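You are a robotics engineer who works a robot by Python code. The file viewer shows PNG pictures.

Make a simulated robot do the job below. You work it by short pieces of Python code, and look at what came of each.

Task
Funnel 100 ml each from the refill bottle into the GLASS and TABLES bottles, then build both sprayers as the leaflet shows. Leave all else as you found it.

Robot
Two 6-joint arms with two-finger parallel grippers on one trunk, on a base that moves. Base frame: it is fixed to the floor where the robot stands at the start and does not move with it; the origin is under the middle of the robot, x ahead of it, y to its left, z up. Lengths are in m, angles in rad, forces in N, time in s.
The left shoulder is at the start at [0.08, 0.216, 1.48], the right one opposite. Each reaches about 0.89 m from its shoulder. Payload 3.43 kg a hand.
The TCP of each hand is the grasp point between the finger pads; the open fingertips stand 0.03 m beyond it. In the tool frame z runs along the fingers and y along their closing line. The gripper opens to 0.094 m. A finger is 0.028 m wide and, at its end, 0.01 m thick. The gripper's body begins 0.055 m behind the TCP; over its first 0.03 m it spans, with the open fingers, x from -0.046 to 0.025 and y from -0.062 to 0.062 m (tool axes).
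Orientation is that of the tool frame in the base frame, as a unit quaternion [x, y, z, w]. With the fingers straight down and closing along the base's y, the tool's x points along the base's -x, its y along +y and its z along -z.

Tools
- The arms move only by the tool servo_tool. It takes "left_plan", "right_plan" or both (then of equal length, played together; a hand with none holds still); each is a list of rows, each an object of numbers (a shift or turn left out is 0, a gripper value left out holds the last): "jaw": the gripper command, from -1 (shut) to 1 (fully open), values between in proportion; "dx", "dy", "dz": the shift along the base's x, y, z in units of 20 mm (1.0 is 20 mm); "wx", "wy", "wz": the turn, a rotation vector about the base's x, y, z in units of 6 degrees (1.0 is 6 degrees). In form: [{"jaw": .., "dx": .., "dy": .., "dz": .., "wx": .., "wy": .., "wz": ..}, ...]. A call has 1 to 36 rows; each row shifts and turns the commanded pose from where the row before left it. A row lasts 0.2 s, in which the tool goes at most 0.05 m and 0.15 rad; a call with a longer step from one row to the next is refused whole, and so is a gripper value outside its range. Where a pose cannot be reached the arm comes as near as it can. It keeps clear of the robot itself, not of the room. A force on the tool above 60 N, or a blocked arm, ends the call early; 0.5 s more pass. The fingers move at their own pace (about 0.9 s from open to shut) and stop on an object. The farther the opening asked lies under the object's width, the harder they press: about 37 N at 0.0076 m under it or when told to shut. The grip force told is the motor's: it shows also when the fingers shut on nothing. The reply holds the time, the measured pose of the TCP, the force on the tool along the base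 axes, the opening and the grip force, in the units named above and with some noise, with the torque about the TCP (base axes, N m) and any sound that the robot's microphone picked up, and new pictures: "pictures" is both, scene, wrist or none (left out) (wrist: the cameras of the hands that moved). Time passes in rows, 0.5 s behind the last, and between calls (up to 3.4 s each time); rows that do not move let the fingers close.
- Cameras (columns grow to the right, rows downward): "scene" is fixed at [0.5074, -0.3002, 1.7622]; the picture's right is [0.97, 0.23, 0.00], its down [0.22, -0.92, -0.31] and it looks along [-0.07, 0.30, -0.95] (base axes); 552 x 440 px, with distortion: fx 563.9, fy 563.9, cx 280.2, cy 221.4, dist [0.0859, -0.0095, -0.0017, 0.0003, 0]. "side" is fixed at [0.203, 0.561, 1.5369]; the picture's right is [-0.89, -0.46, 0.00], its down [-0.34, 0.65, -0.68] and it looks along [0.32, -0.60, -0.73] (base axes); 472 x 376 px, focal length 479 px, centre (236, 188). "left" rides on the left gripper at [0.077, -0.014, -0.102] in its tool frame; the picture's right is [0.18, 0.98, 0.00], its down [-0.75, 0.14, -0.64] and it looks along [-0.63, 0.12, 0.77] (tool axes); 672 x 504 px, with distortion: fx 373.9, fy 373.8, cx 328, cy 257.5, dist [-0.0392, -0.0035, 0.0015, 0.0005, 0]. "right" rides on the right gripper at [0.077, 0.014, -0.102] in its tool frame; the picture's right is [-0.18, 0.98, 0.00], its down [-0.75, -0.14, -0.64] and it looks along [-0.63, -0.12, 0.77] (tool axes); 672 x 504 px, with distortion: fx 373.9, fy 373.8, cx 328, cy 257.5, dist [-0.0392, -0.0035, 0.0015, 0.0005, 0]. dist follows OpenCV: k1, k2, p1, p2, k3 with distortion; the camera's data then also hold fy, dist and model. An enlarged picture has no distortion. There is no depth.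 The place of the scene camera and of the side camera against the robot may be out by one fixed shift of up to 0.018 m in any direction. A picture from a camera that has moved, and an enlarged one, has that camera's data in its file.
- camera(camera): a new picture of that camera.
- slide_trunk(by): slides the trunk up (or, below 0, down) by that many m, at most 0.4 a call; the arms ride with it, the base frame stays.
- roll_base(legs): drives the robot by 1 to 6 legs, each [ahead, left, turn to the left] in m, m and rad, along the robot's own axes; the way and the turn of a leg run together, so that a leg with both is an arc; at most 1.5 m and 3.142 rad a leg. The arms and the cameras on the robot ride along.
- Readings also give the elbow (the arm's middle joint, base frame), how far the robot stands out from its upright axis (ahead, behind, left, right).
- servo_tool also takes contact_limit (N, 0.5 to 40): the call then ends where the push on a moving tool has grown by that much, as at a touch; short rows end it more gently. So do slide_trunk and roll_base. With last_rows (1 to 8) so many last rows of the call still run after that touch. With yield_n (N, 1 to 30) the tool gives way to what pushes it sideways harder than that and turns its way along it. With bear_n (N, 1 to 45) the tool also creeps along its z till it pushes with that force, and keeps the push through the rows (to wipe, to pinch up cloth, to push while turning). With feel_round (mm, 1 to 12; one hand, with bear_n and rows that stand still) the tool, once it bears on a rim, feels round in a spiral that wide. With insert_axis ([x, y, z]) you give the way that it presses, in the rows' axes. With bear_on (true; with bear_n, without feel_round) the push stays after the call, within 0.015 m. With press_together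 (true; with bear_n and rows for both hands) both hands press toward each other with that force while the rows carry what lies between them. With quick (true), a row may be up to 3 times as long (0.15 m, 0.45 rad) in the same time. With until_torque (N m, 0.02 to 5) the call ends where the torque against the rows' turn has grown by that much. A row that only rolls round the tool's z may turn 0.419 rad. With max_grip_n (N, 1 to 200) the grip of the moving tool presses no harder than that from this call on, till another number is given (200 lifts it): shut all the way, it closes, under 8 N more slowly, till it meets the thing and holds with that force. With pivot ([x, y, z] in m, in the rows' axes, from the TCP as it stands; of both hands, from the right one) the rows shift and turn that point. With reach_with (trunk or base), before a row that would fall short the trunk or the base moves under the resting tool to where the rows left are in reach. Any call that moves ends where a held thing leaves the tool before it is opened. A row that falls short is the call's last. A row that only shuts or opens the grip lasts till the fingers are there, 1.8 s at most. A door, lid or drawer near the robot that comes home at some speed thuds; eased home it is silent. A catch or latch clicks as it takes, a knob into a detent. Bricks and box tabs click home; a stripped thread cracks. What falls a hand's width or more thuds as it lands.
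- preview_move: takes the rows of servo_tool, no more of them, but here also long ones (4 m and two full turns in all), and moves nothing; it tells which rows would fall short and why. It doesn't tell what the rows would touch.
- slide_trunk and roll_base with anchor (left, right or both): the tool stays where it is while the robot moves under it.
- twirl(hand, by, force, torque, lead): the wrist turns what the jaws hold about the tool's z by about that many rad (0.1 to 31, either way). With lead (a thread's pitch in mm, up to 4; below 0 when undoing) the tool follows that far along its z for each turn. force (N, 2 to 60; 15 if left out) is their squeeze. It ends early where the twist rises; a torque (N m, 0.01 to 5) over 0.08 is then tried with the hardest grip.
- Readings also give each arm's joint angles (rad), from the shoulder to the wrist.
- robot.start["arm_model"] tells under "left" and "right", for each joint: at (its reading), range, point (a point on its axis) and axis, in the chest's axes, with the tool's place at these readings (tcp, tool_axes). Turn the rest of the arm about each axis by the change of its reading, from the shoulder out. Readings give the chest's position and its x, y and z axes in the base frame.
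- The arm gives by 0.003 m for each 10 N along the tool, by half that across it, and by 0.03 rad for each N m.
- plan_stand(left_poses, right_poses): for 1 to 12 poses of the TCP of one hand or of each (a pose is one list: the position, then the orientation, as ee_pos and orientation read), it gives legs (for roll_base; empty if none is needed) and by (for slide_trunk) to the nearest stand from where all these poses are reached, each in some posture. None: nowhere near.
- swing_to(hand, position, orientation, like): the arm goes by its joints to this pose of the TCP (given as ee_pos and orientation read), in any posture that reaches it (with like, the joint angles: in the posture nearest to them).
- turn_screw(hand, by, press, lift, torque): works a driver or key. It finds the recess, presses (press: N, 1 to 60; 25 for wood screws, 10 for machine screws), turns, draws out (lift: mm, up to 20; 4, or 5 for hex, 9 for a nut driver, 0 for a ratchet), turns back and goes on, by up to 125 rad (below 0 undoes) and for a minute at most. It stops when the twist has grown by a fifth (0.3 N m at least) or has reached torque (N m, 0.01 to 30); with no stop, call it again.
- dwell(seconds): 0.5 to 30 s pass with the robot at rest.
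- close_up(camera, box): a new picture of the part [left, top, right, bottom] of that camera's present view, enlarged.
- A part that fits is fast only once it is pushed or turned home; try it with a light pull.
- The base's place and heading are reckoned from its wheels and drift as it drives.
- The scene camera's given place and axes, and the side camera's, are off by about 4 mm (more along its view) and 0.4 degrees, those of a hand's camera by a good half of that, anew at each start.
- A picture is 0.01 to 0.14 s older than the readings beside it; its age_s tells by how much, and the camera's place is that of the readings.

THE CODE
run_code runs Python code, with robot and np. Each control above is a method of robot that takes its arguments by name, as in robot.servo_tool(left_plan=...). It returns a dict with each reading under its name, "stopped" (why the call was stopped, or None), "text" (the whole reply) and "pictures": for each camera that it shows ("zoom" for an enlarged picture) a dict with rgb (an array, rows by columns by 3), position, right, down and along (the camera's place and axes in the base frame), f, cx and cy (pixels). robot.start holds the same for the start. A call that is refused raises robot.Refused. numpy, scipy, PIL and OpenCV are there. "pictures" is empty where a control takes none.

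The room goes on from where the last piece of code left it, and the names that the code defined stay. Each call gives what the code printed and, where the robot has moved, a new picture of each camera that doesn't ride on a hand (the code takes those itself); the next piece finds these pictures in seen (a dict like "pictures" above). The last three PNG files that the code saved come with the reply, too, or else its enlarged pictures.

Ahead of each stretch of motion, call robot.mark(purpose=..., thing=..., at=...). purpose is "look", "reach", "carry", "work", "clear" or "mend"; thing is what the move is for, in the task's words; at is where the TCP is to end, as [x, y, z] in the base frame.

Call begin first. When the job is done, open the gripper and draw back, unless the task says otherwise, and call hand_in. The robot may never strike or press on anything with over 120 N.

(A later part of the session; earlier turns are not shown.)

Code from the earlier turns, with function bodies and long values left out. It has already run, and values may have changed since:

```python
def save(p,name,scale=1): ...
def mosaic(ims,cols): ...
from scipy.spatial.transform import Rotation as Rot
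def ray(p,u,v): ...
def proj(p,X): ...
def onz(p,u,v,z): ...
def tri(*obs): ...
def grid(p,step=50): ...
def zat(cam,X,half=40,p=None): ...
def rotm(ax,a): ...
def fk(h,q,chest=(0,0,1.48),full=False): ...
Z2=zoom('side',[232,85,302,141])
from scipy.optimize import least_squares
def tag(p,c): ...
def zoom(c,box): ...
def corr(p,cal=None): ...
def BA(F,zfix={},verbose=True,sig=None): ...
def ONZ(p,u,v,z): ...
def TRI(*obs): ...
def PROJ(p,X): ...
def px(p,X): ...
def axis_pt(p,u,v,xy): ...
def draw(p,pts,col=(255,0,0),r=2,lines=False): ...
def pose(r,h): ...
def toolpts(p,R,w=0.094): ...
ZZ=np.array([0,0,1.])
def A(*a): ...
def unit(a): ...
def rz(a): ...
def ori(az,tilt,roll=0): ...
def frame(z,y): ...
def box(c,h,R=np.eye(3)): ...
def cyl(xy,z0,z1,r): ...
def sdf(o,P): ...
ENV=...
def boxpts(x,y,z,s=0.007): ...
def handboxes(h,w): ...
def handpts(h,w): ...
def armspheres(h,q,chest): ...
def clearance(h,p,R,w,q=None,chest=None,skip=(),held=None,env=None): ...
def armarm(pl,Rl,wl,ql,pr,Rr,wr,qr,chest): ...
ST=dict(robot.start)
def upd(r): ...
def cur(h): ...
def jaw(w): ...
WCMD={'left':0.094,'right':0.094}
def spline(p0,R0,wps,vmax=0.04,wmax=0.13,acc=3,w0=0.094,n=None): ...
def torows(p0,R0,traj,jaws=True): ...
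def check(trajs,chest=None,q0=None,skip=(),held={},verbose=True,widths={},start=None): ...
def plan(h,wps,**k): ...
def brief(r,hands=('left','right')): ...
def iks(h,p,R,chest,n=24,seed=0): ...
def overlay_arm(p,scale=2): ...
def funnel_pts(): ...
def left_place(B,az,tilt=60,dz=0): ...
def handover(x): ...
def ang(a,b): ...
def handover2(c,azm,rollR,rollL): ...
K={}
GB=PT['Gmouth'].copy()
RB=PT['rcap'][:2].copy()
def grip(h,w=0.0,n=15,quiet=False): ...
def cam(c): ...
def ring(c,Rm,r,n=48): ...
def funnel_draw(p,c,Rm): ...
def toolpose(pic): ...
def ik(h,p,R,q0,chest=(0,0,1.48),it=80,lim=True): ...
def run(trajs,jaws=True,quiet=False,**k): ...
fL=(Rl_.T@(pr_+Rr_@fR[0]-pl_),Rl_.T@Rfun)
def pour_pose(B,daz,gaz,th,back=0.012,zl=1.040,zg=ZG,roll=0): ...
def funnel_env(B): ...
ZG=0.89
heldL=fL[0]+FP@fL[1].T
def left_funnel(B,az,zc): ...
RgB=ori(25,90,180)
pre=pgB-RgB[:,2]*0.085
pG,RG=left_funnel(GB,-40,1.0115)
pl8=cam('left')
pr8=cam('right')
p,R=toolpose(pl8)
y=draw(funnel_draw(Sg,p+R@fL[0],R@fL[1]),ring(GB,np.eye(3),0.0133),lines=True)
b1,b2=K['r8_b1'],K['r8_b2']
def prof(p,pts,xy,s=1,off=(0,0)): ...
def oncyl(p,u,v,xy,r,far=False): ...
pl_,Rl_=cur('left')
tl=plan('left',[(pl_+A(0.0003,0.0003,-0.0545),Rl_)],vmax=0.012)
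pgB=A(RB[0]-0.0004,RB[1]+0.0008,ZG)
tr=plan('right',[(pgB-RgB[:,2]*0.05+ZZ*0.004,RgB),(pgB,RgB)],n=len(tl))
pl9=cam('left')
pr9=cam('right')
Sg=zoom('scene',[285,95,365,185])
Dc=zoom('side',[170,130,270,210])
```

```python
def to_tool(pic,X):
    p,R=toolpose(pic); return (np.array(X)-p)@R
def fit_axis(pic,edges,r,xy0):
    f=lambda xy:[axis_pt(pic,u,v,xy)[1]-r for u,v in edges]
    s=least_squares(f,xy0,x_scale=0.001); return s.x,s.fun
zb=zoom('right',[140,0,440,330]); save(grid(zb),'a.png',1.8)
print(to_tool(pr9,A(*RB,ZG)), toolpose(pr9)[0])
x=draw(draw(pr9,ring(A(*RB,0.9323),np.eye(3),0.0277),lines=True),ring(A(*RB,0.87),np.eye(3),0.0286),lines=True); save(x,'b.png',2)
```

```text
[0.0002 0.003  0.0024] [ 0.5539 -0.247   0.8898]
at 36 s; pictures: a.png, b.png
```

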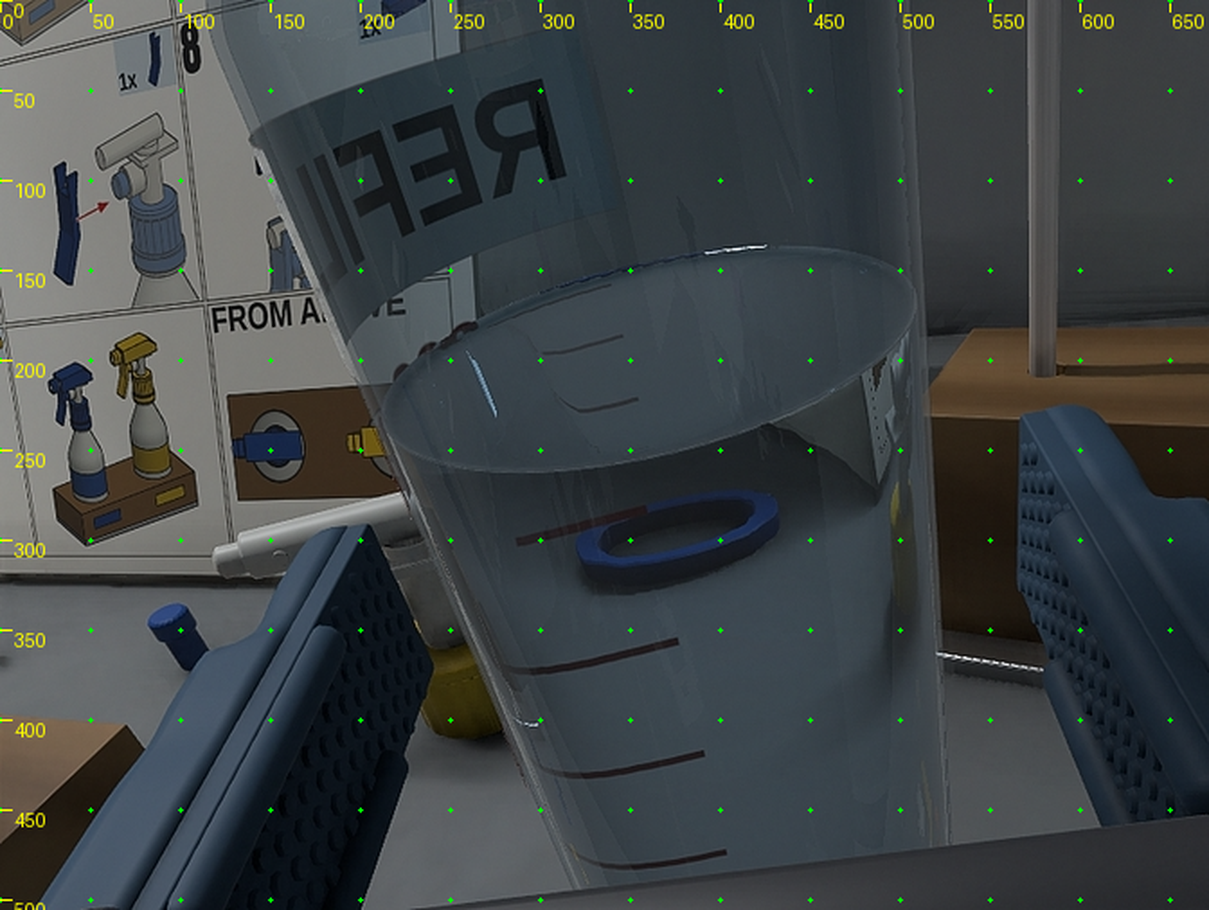

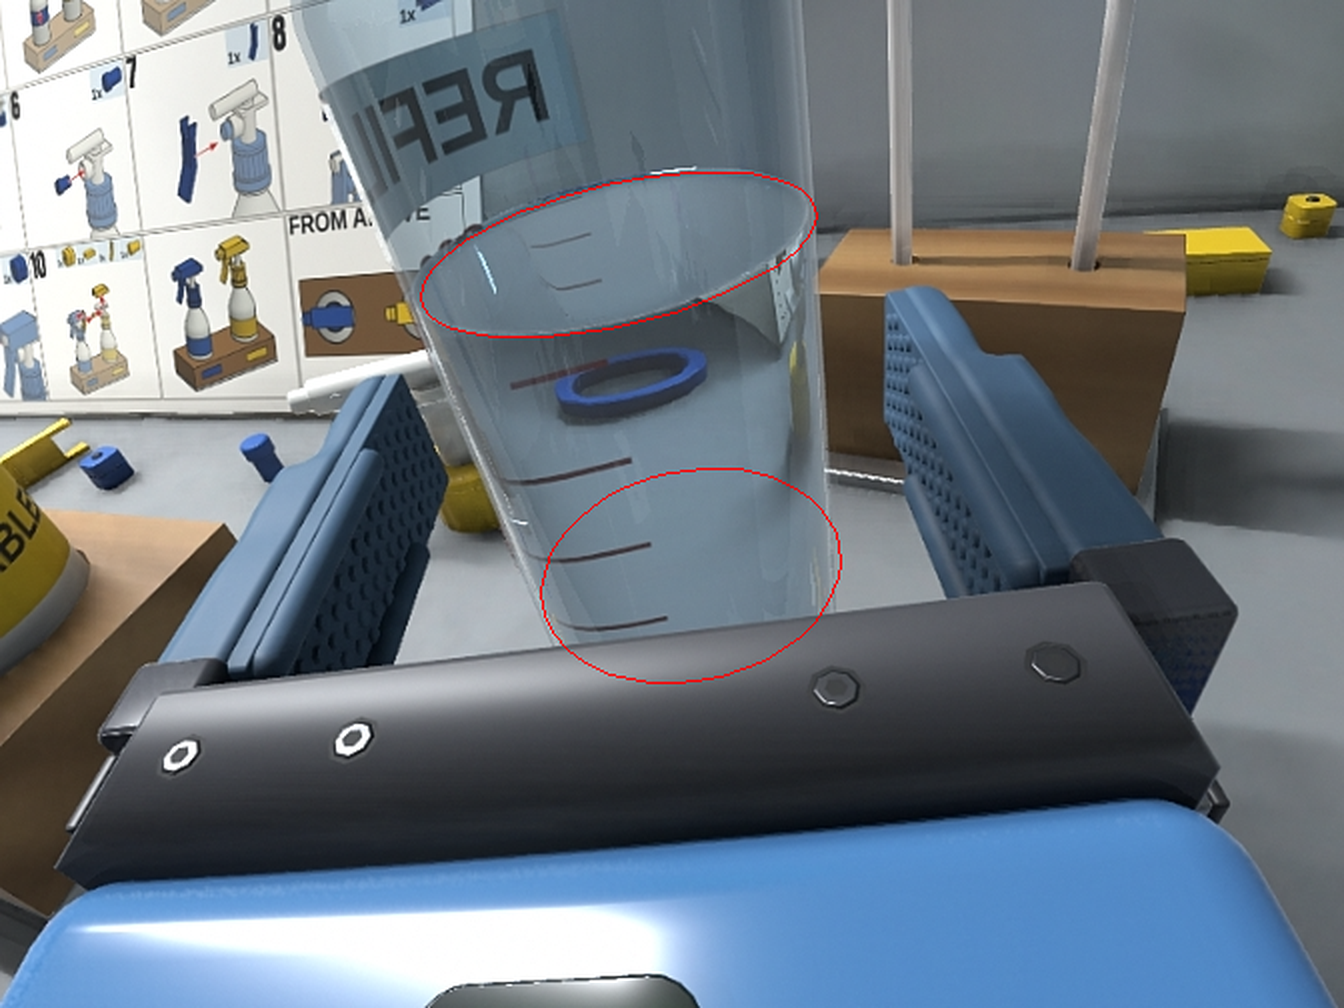

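```python
CMD={h:cur(h) for h in('left','right')}
meas=cur
def meas(h): return pose(ST,h)
def cur(h): return CMD[h][0].copy(),CMD[h][1].copy()
def sync(h,k=1.0):
    p,R=meas(h); p0,R0=CMD[h]
    CMD[h]=(p0+k*(p-p0),Rot.from_rotvec(k*Rot.from_matrix(R@R0.T).as_rotvec()).as_matrix()@R0)
def run(trajs,jaws=True,quiet=False,free=True,**k):
    n=max(len(t) for t in trajs.values())
    T={h:list(t)+[t[-1]]*(n-len(t)) for h,t in trajs.items()}
    rows={h:torows(*cur(h),T[h],jaws) for h in T}
    for i in range(0,n,36):
        r=upd(robot.servo_tool(**{h+'_plan':rows[h][i:i+36] for h in T},**k))
        if r['stopped']: break
    if not quiet: brief(r,list(T))
    for h in T:
        if jaws: WCMD[h]=T[h][-1][2]
        CMD[h]=(T[h][-1][0].copy(),T[h][-1][1].copy()); p,R=meas(h)
        if not quiet: print('  off(mm,deg)',h,np.round((p-T[h][-1][0])*1000,1),np.round(np.rad2deg(Rot.from_matrix(R@T[h][-1][1].T).as_rotvec()),2))
        if r['stopped'] or 'bear_n' in k or 'yield_n' in k: sync(h)
        elif free: sync(h,0.3)
    return r
def trunk(by,anchor=None):
    z0=ST['chest position'][2]
    r=upd(robot.slide_trunk(by=by,**({'anchor':anchor} if anchor else {}))); brief(r)
    for h in CMD:
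        if anchor not in (h,'both'): CMD[h]=(CMD[h][0]+ZZ*(r['chest position'][2]-z0),CMD[h][1])
        print('  off',h,np.round((meas(h)[0]-CMD[h][0])*1000,1)); sync(h,0.5)
    return r
def mark(p,t,at): robot.mark(purpose=p,thing=t,at=[float(x) for x in at])
FUN_G=meas('left')
pr_,Rr_=cur('right'); pl_,Rl_=cur('left')
mark('reach','refill bottle',pr_+Rr_@A(0,0.0025,0.002))
Rr2=Rot.from_rotvec(-0.6*Rot.from_matrix(Rr_@RgB.T).as_rotvec()).as_matrix()@Rr_
tr=[(pr_+Rr_@A(0,0.0025,0.002),Rr2,0.075)]+[(pr_+Rr_@A(0,0.0025,0.002),Rr2,0.066)]*2
tl=[(pl_,Rl_,0.094)]*3
r=run({'left':tl,'right':tr},max_grip_n=200)
r=grip('right',0,200)
pl10=cam('left'); pr10=cam('right'); Sg=zoom('scene',[285,95,365,185])
save(mosaic([grid(x) for x in (pl10,pr10,Sg)],3),'a.png',0.97)
```

```text
t=37.3 stopped=None chest=1.479
 left p=[0.4683, 0.097, 1.0189] q=[-0.01 -0.29  0.    1.97  0.79 -0.9  -0.94] w=0.0941 g=0.1 F=[0.1, -0.3, 0.6] mean=[-0.29, 0.53, -0.07] T=[-0.01, -0.05, 0.01]
 right p=[0.5574, -0.2484, 0.8888] q=[ 0.38  0.19  0.    0.65  2.13 -1.04  0.68] w=0.0655 g=0.1 F=[-0.1, -0.3, -1.7] mean=[-0.04, 0.19, 0.16] T=[-0.01, 0.02, 0.01]
 left joints allow a turn about the tool's z of: [1.92, -3.84]
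 right joints allow a turn about the tool's z of: [2.269, -3.665]
  off(mm,deg) left [-1.3 -0.6 -3.6] [0. 0. 0.]
  off(mm,deg) right [-0.3 -0.5 -0.8] [-0.28  0.   -0.4 ]
t=38.5 stopped=None chest=1.479
 right p=[0.5573, -0.2483, 0.8885] q=[ 0.38  0.19  0.    0.64  2.13 -1.04  0.67] w=0.0620 g=37.0 F=[0.1, -1.2, 1.1] mean=[-0.01, 0.07, 0.79] T=[-0.07, 0.04, 0.03]
 right joints allow a turn about the tool's z of: [2.269, -3.665]
at 39 s; pictures: scene, side, a.png
```

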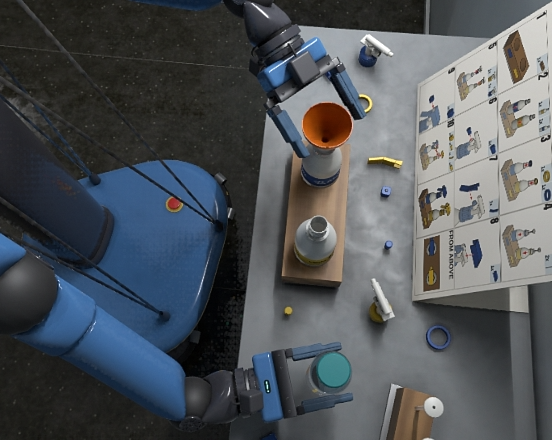

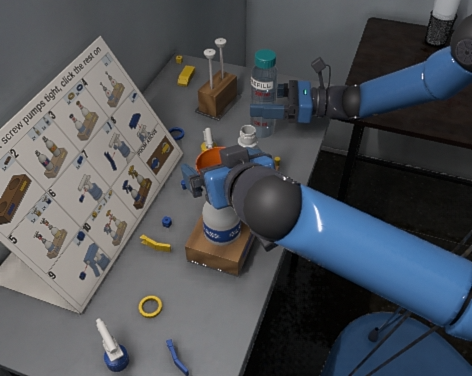

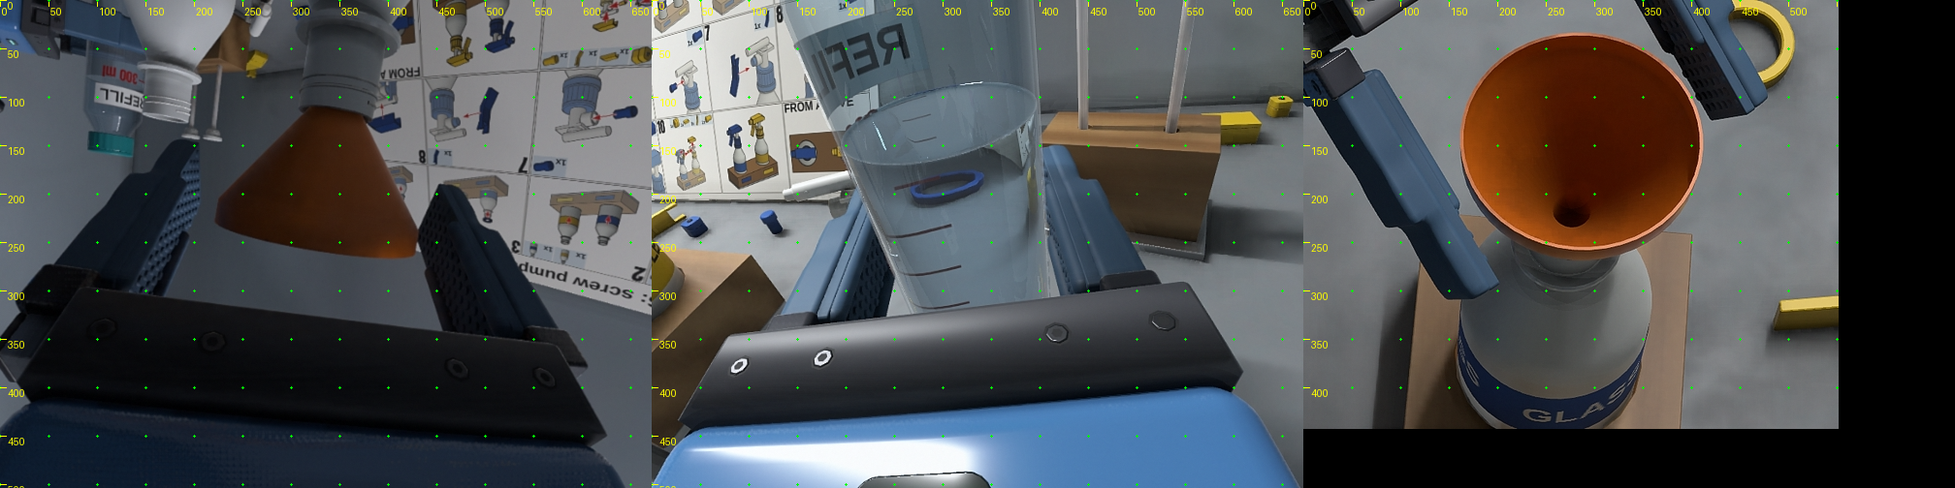

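```python
sync('left')
r=upd(robot.dwell(seconds=0.5)); brief(r)
pr10=cam('right'); zb=zoom('right',[140,60,500,330]); Sh=zoom('scene',[280,330,380,430]); Dd=zoom('side',[235,70,315,140]); Lf=zoom('left',[200,0,450,280])
c=A(GB[0],GB[1],1.0155)
save(mosaic([grid(x) for x in (zb,Sh,Dd,funnel_draw(Lf,c,np.eye(3)))],2),'a.png',1.4)
save(funnel_draw(Sg,c,np.eye(3)),'b.png',1.5)
```

```text
t=39.0 stopped=None chest=1.479
 left p=[0.4682, 0.097, 1.0192] q=[-0.01 -0.29  0.    1.97  0.79 -0.9  -0.94] w=0.0941 g=0.1 F=[1.3, 0.0, -0.6] mean=[0.12, -0.01, 0.24] T=[-0.05, -0.03, -0.01]
 right p=[0.5574, -0.2483, 0.8885] q=[ 0.38  0.19  0.    0.64  2.13 -1.04  0.67] w=0.0620 g=37.2 F=[-0.4, -0.1, 1.7] mean=[-0.72, 0.33, 1.75] T=[0.08, -0.06, 0.09]
at 39 s; pictures: scene, side, a.png, b.png
```

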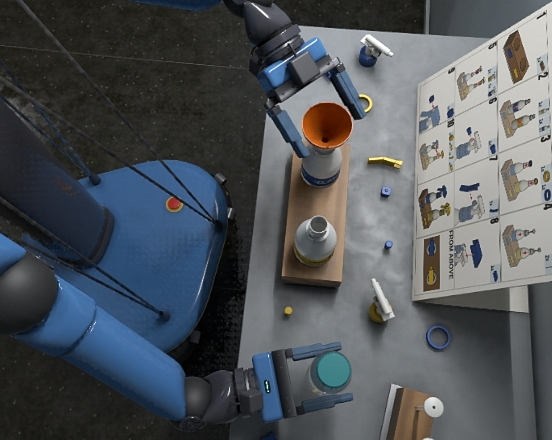

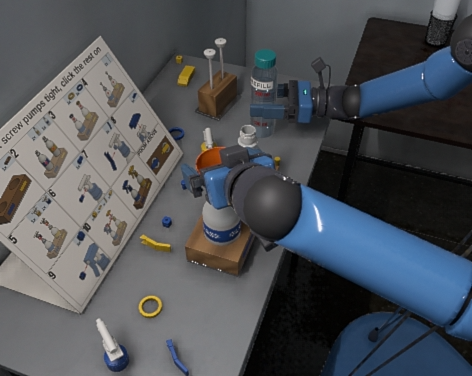

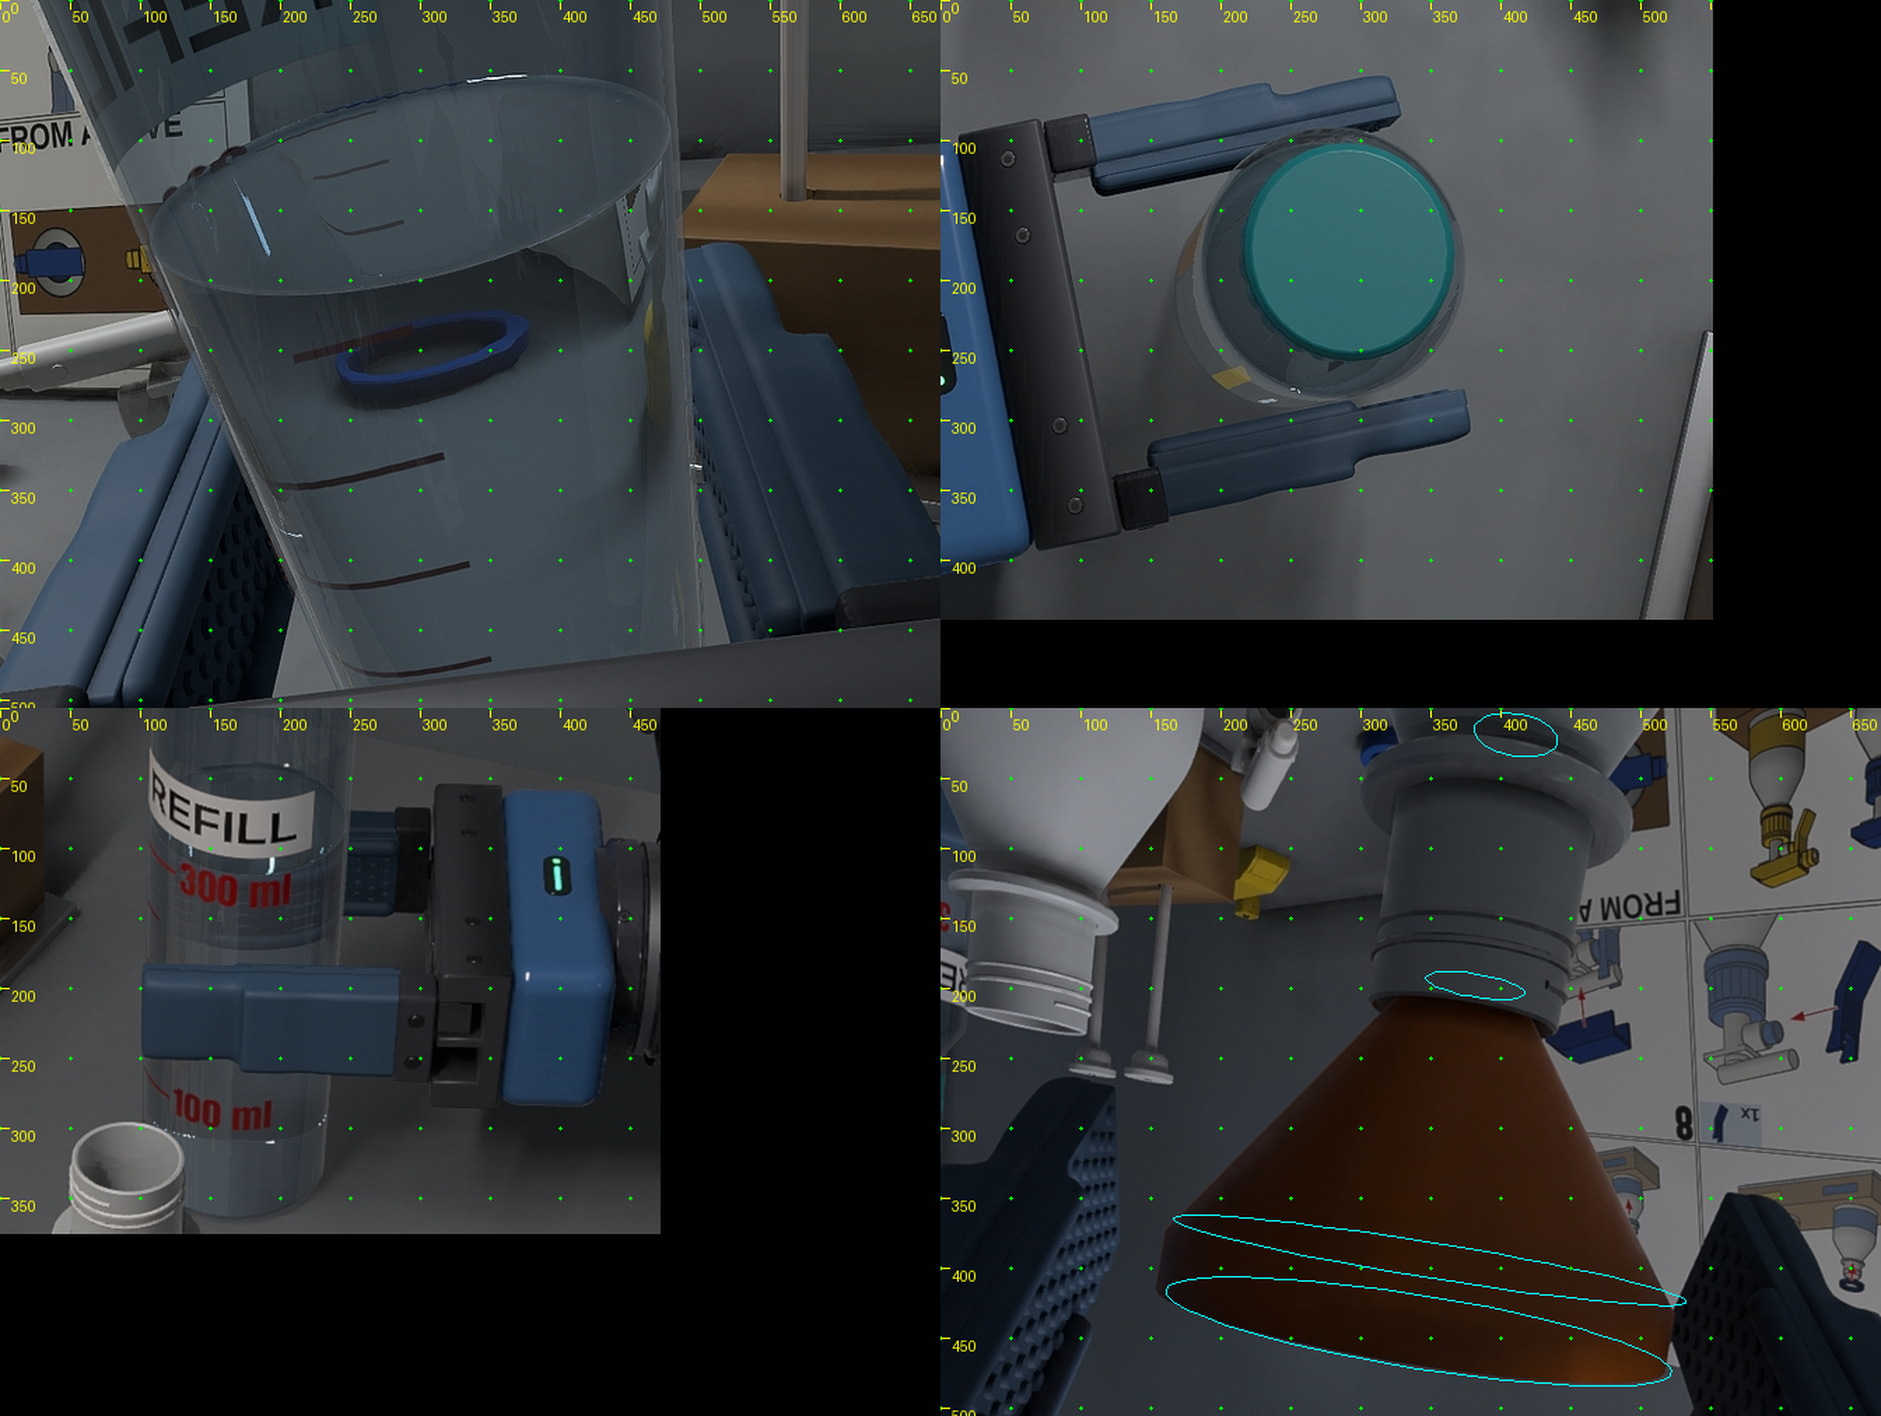

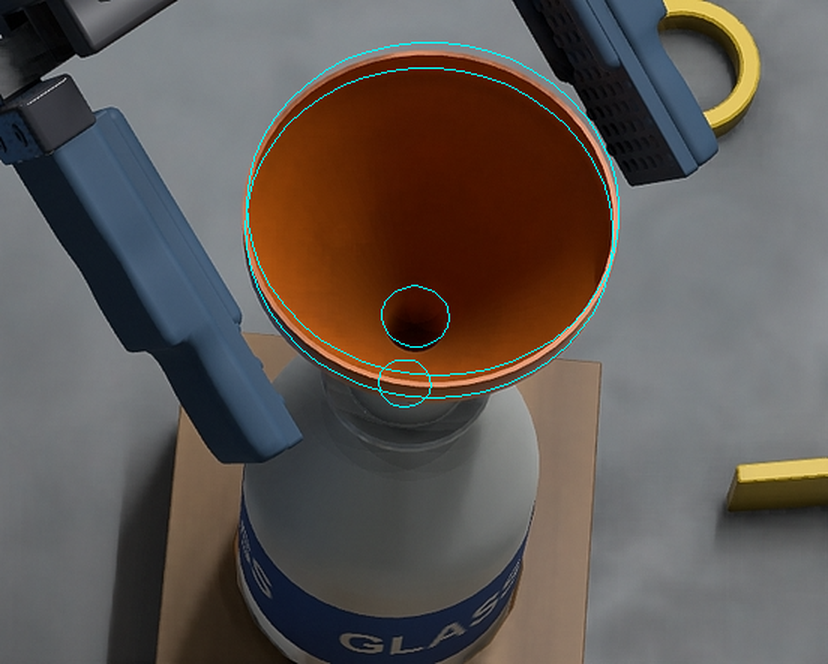

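```python
f1=zoom('left',[90,130,250,330]); f2=zoom('left',[400,170,560,370]); f3=zoom('scene',[280,338,345,372]); f4=zoom('scene',[292,385,360,425])
save(mosaic([x['rgb'] for x in (f1,f2,f3,f4)],2).astype(float).__truediv__(255).__pow__(0.6).__mul__(255).astype(np.uint8),'a.png',1.4)
x=pr10
for z,rr in ((0.9323,0.0277),(0.87,0.0286),(0.955,0.0286)): x=draw(x,ring(A(*RB,z),np.eye(3),rr),lines=True)
save(x,'b.png',2)
print(ONZ(Sh,(1350-941)/1.4,250/1.4,1.0027),RB)
```

```text
[ 0.557  -0.2485  1.0027] [ 0.5574 -0.2486]
at 39 s; pictures: a.png, b.png
```

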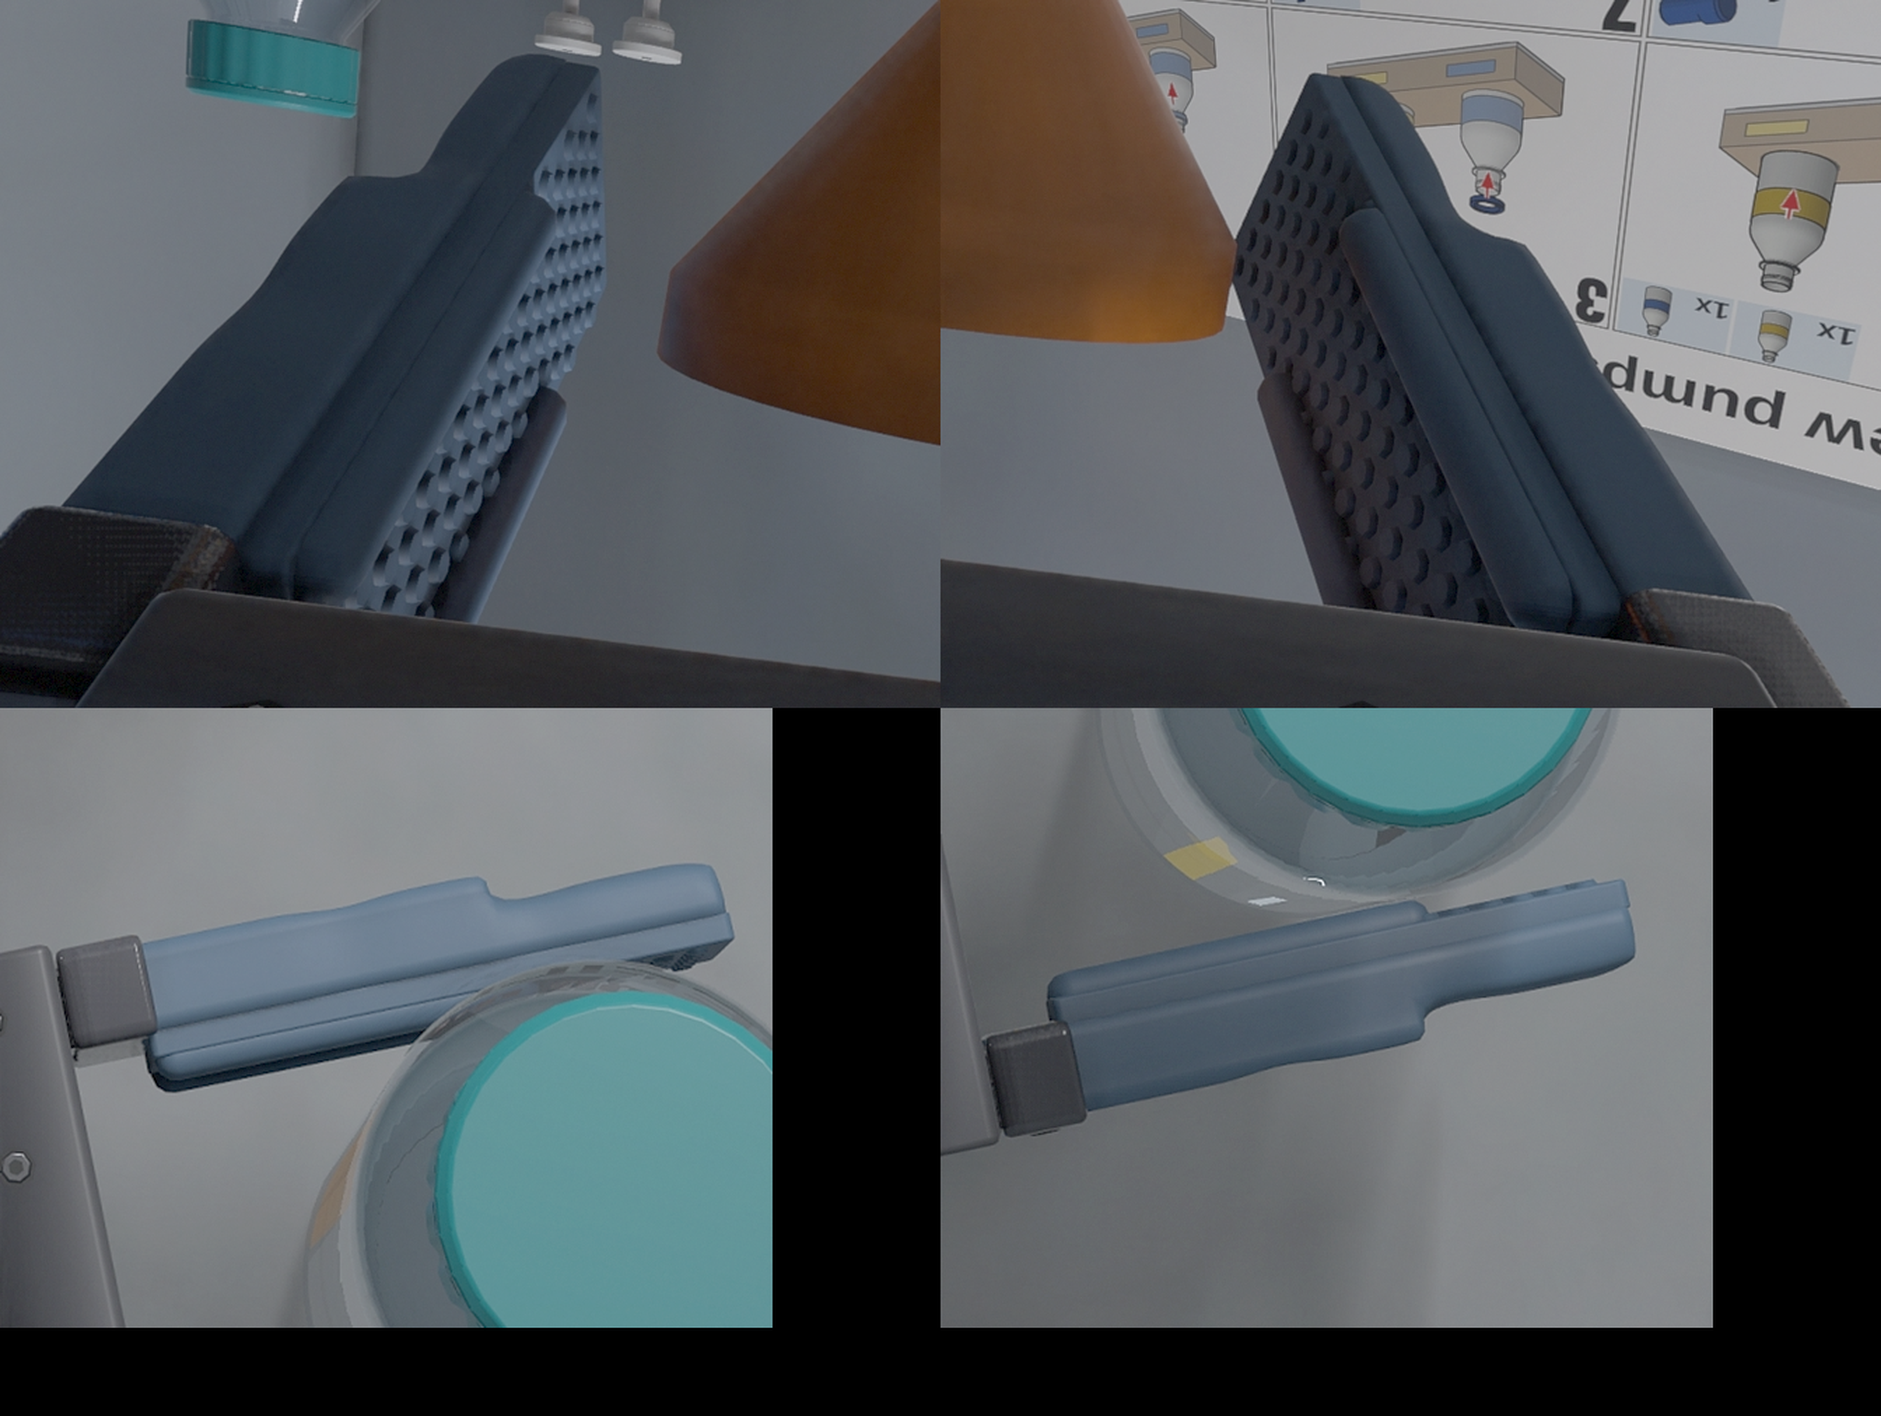

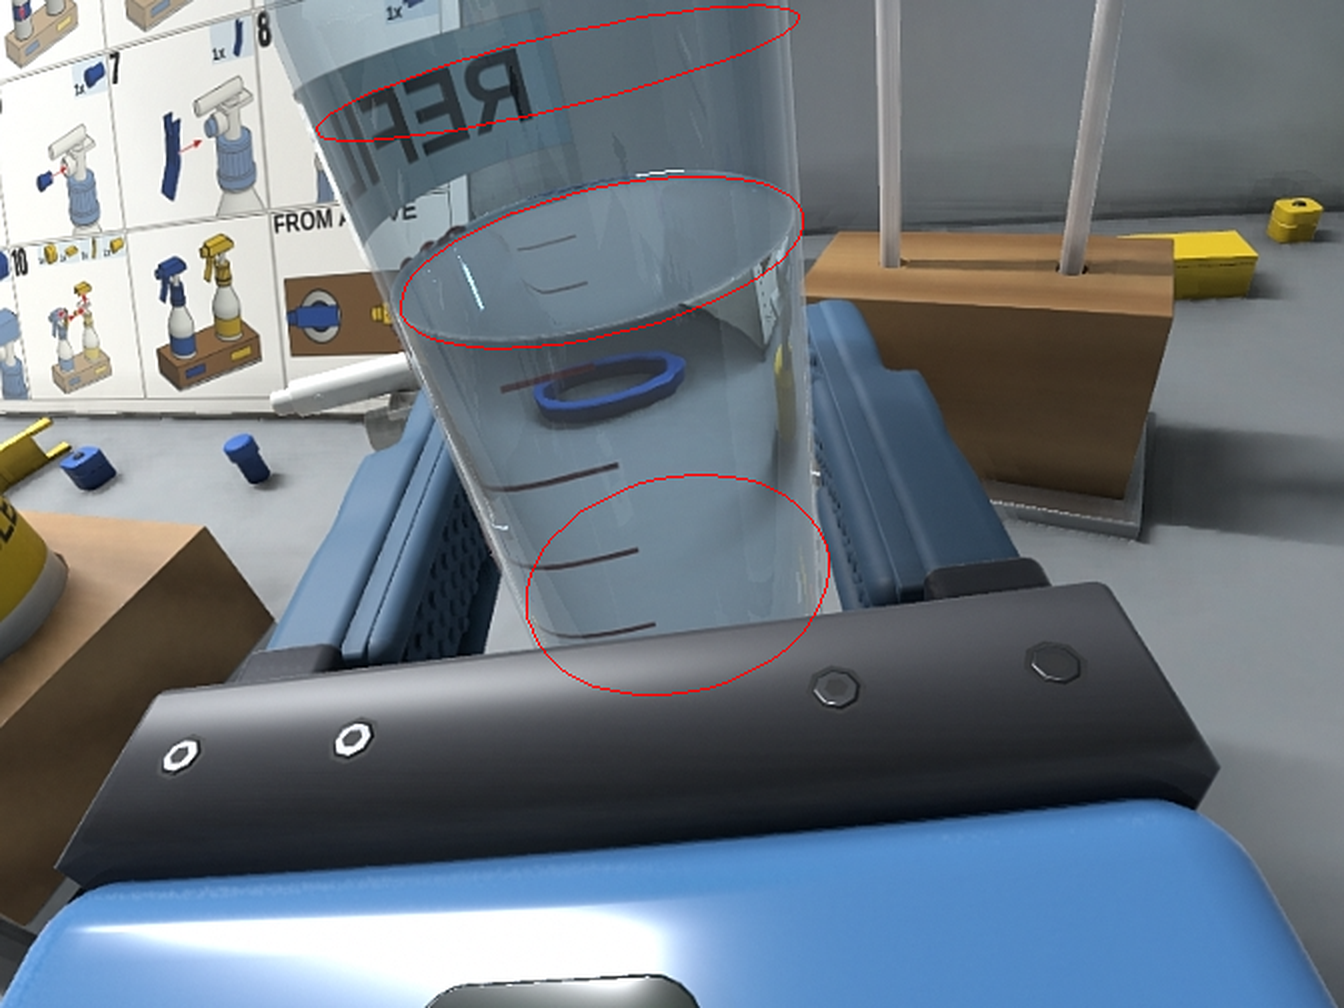

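```python
ENV.update({'fun':cyl(GB,1.008,1.0205,0.037),'fun2':cyl(GB,0.99,1.008,0.03)})
BGRASP=cur('right'); 
pl_,Rl_=cur('left')
Rcap=ori(-30,0); pcap=A(*RB,1.0145)
via=(A(0.50,-0.06,1.10),ori(-40,45))
tl=plan('left',[(pl_-Rl_[:,2]*0.045+ZZ*0.025,Rl_),(A(0.46,0.06,1.10),ori(-40,55)),via])
q,st=check({'left':tl},skip=())
q2={h:ik(h,*st[h][:2],q[h],(0,0,1.32))[0] for h in q}; print(q2, clearance('right',*cur('right'),0.062,q2['right'],(0,0,1.32),skip=('refill','rcap'))[:3])
tl2=spline(*via,[(pcap+A(-0.012,0.012,0.04),ori(-30,6),0.07),(pcap+ZZ*0.022,Rcap,0.066)],w0=0.094)
q3,st3=check({'left':tl2},chest=(0,0,1.32),q0=q2)
tl3=spline(*tl2[-1][:2],[(pcap,Rcap,0.06)],w0=0.066,vmax=0.01)
q3,st3=check({'left':tl3},chest=(0,0,1.32),q0=q3)
```

```text
rows 9 {'left': {'err': 0.0, 'dq': 0.21, 'marg': 0.32, 'err_i': 8, 'dq_i': 3, 'j': (3, 3)}} armarm (0.1861, 'leftfinger', 'rightcam', 8)
  near: [('l', 'fun', 0.0088, 'finger', 0), ('l', 'fun2', 0.0158, 'finger', 0), ('l', 'Gneck', 0.0407, 'finger', 0), ('l', 'Gfl', 0.0563, 'finger', 0), ('l', 'Tneck', 0.0961, 'finger', 6), ('l', 'Tfl', 0.1195, 'finger', 6)]
  q: {'left': array([-0.53,  0.08,  0.  ,  2.01,  0.12, -1.31, -0.15])}
{'left': array([-0.5331,  0.3572,  0.    ,  2.2337,  0.1199, -1.8107, -0.0884]), 'right': array([ 0.3875, -0.0944,  0.    ,  1.5724,  1.654 , -0.8279,  1.4488])} [(0.0398, 'bshroud', 'motor'), (0.0434, 'table', 'motor'), (0.0589, 'ypump', 'finger')]
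rows 9 {'left': {'err': 0.0, 'dq': 0.28, 'marg': 0.03, 'err_i': 8, 'j': (5, 4), 'dq_i': 6}} armarm (0.0481, 'leftfinger', 'rightcam', 7)
  near: [('l', 'rcap', 0.0112, 'finger', 8), ('l', 'refill', 0.0317, 'finger', 8), ('l', 'fun', 0.0931, 'fore', 1), ('l', 'Tneck', 0.096, 'finger', 1), ('l', 'fun2', 0.1045, 'fore', 1), ('l', 'tube1h', 0.1099, 'finger', 8), ('l', 'Tfl', 0.1183, 'finger', 1)]
  q: {'left': array([-0.77,  1.17,  0.  ,  0.61,  0.  , -1.78,  0.25])}
rows 5 {'left': {'err': 0.0, 'dq': 0.02, 'marg': 0.23, 'err_i': 4, 'j': (5, 0), 'dq_i': 2}} armarm (0.0474, 'leftfinger', 'rightcam', 4)
  near: [('l', 'rcap', 0.0078, 'finger', 4), ('l', 'refill', 0.0095, 'finger', 4), ('l', 'tube1h', 0.1045, 'finger', 4), ('l', 'tube1', 0.1144, 'finger', 4)]
  q: {'left': array([-0.77,  1.16,  0.  ,  0.57,  0.  , -1.72,  0.25])}
at 39 s; pictures: none, as the robot has not moved
```

```python
mark('reach','refill bottle cap',pcap)
r=run({'left':tl})
r=trunk(1.32-ST['chest position'][2],'both')
tl2=plan('left',[(A(0.535,-0.17,1.08),ori(-35,25),0.08),(pcap+A(-0.006,0.008,0.04),ori(-30,5),0.07),(pcap+ZZ*0.022,Rcap,0.066)])
q3,st3=check({'left':tl2})
r=run({'left':tl2})
pl11=cam('left'); pr11=cam('right')
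x=draw(pl11,ring(A(*RB,1.0027),np.eye(3),0.021),lines=True); zc=zoom('left',[220,40,440,205])
save(mosaic([grid(x),grid(draw(zc,ring(A(*RB,1.0027),np.eye(3),0.021),lines=True)),grid(pr11)],3),'a.png',0.97)
```

```text
t=41.3 stopped=None chest=1.479
 left p=[0.5009, -0.063, 1.0989] q=[-0.54  0.08  0.    2.    0.12 -1.31 -0.14] w=0.0941 g=0.0 F=[0.3, -0.7, 0.6] T=[0.0, 0.01, 0.01]
 left joints allow a turn about the tool's z of: [2.793, -3.142]
  off(mm,deg) left [ 0.9 -3.  -1.1] [0.13 0.22 0.18]
t=44.1 stopped=None chest=1.324
 left p=[0.5026, -0.0625, 1.1003] q=[-0.54  0.36  0.    2.22  0.12 -1.8  -0.09] w=0.0941 g=0.1 F=[-0.2, 0.2, -0.2] T=[0.0, -0.01, -0.01]
 right p=[0.5575, -0.2482, 0.8885] q=[ 0.38 -0.1   0.    1.56  1.66 -0.82  1.43] w=0.0620 g=36.8 F=[-0.8, -0.2, 0.7] T=[-0.04, 0.01, 0.0]
  off left [ 2.3 -1.6  0.6]
  off right [-0.1 -0.1 -0.8]
rows 9 {'left': {'err': 0.0, 'dq': 0.27, 'marg': 0.07, 'err_i': 8, 'dq_i': 6, 'j': (5, 4)}} armarm (0.049, 'leftfinger', 'rightcam', 8)
  near: [('l', 'rcap', 0.0112, 'finger', 8), ('l', 'refill', 0.0317, 'finger', 8), ('l', 'fun', 0.0898, 'fore', 1), ('l', 'Tneck', 0.096, 'finger', 1), ('l', 'fun2', 0.1014, 'fore', 1), ('l', 'tube1h', 0.1099, 'finger', 8), ('l', 'Tfl', 0.1193, 'finger', 0)]
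  q: {'left': array([-0.77,  1.16,  0.  ,  0.62,  0.  , -1.78,  0.25])}
t=46.7 stopped=None chest=1.324
 left p=[0.5568, -0.2505, 1.0373] q=[-0.77  1.17  0.    0.6  -0.   -1.77  0.25] w=0.0710 g=0.0 F=[0.4, -1.0, 0.2] T=[-0.03, 0.01, 0.02]
 left joints allow a turn about the tool's z of: [3.142, -2.618]
  off(mm,deg) left [-0.6 -1.9  0.8] [ 0.08 -0.14 -0.13]
at 47 s; pictures: scene, side, a.png
```

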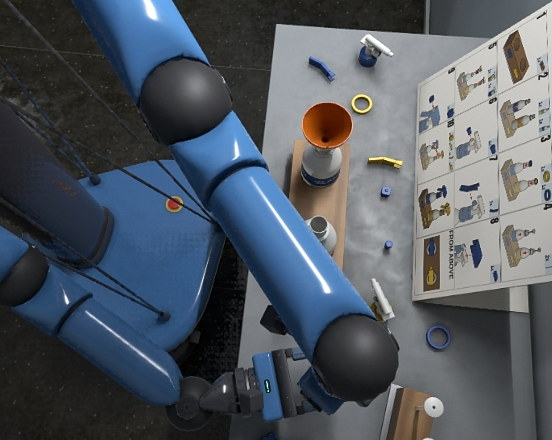

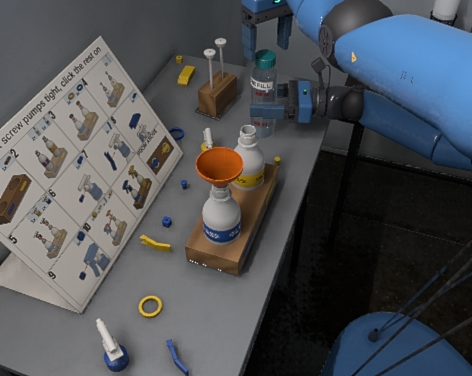

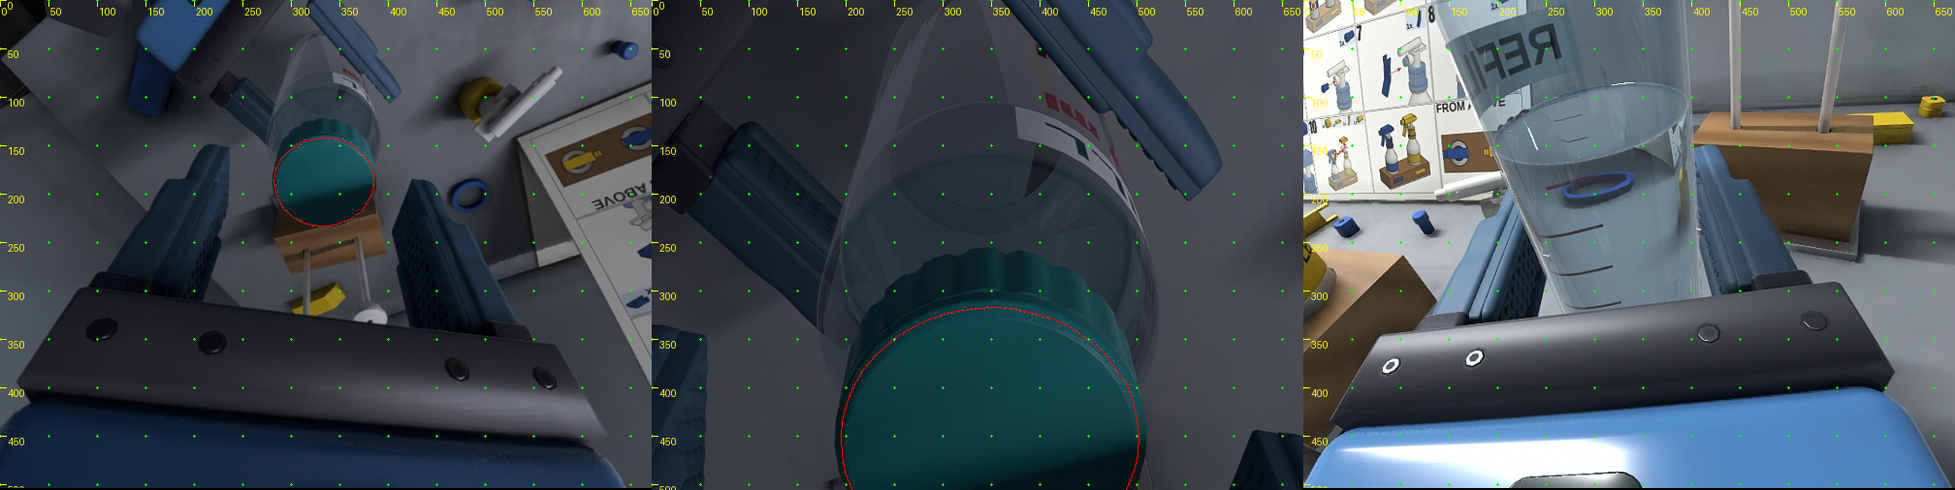

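```python
pt,Rt=toolpose(pl11); print(pt,meas('left')[0],cur('left')[0])
pl_,Rl_=cur('left'); est=0.5*(pt+meas('left')[0])
tl=plan('left',[(pl_+(pcap-est),Rl_,0.056)],vmax=0.008)
r=run({'left':tl})
K['cap_on']=cam('left'); CAP0=cur('left')
mark('work','refill bottle cap',pcap)
r=upd(robot.twirl(hand='left',by=-14,force=37,torque=1.5,lead=-3)); brief(r); sync('left')
pl12=cam('left'); pr12=cam('right'); De=zoom('side',[225,20,315,92])
save(mosaic([grid(x) for x in (pl12,pr12,De)],3),'a.png',0.97)
```

```text
[ 0.5567 -0.2509  1.0368] [ 0.5568 -0.2505  1.0373] [ 0.5572 -0.2492  1.0367]
t=48.0 stopped=None chest=1.324
 left p=[0.5567, -0.2483, 1.0136] q=[-0.77  1.14  0.    0.58 -0.   -1.72  0.25] w=0.0559 g=0.2 F=[0.2, -0.7, -0.5] T=[0.05, -0.03, 0.02]
 left joints allow a turn about the tool's z of: [3.142, -2.618]
  off(mm,deg) left [-1.1 -1.2 -0.6] [ 0.09  0.01 -0.09]
t=81.5 stopped=it has come off its thread and is still held chest=1.324
 left p=[0.5583, -0.2479, 1.0224] q=[-0.77  1.16  0.    0.57 -0.01 -1.74  2.5 ] w=0.0427 g=37.1 F=[0.1, 1.2, -0.7] T=[0.0, 0.0, 0.01]
 right p=[0.5566, -0.247, 0.8882] q=[ 0.39 -0.09  0.    1.56  1.66 -0.83  1.43] w=0.0620 g=36.6 F=[0.0, 1.5, 1.1] T=[-0.01, -0.05, 0.01]
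 fingers rolled: -8.552
 strokes: 4
at 82 s; pictures: scene, side, a.png
```

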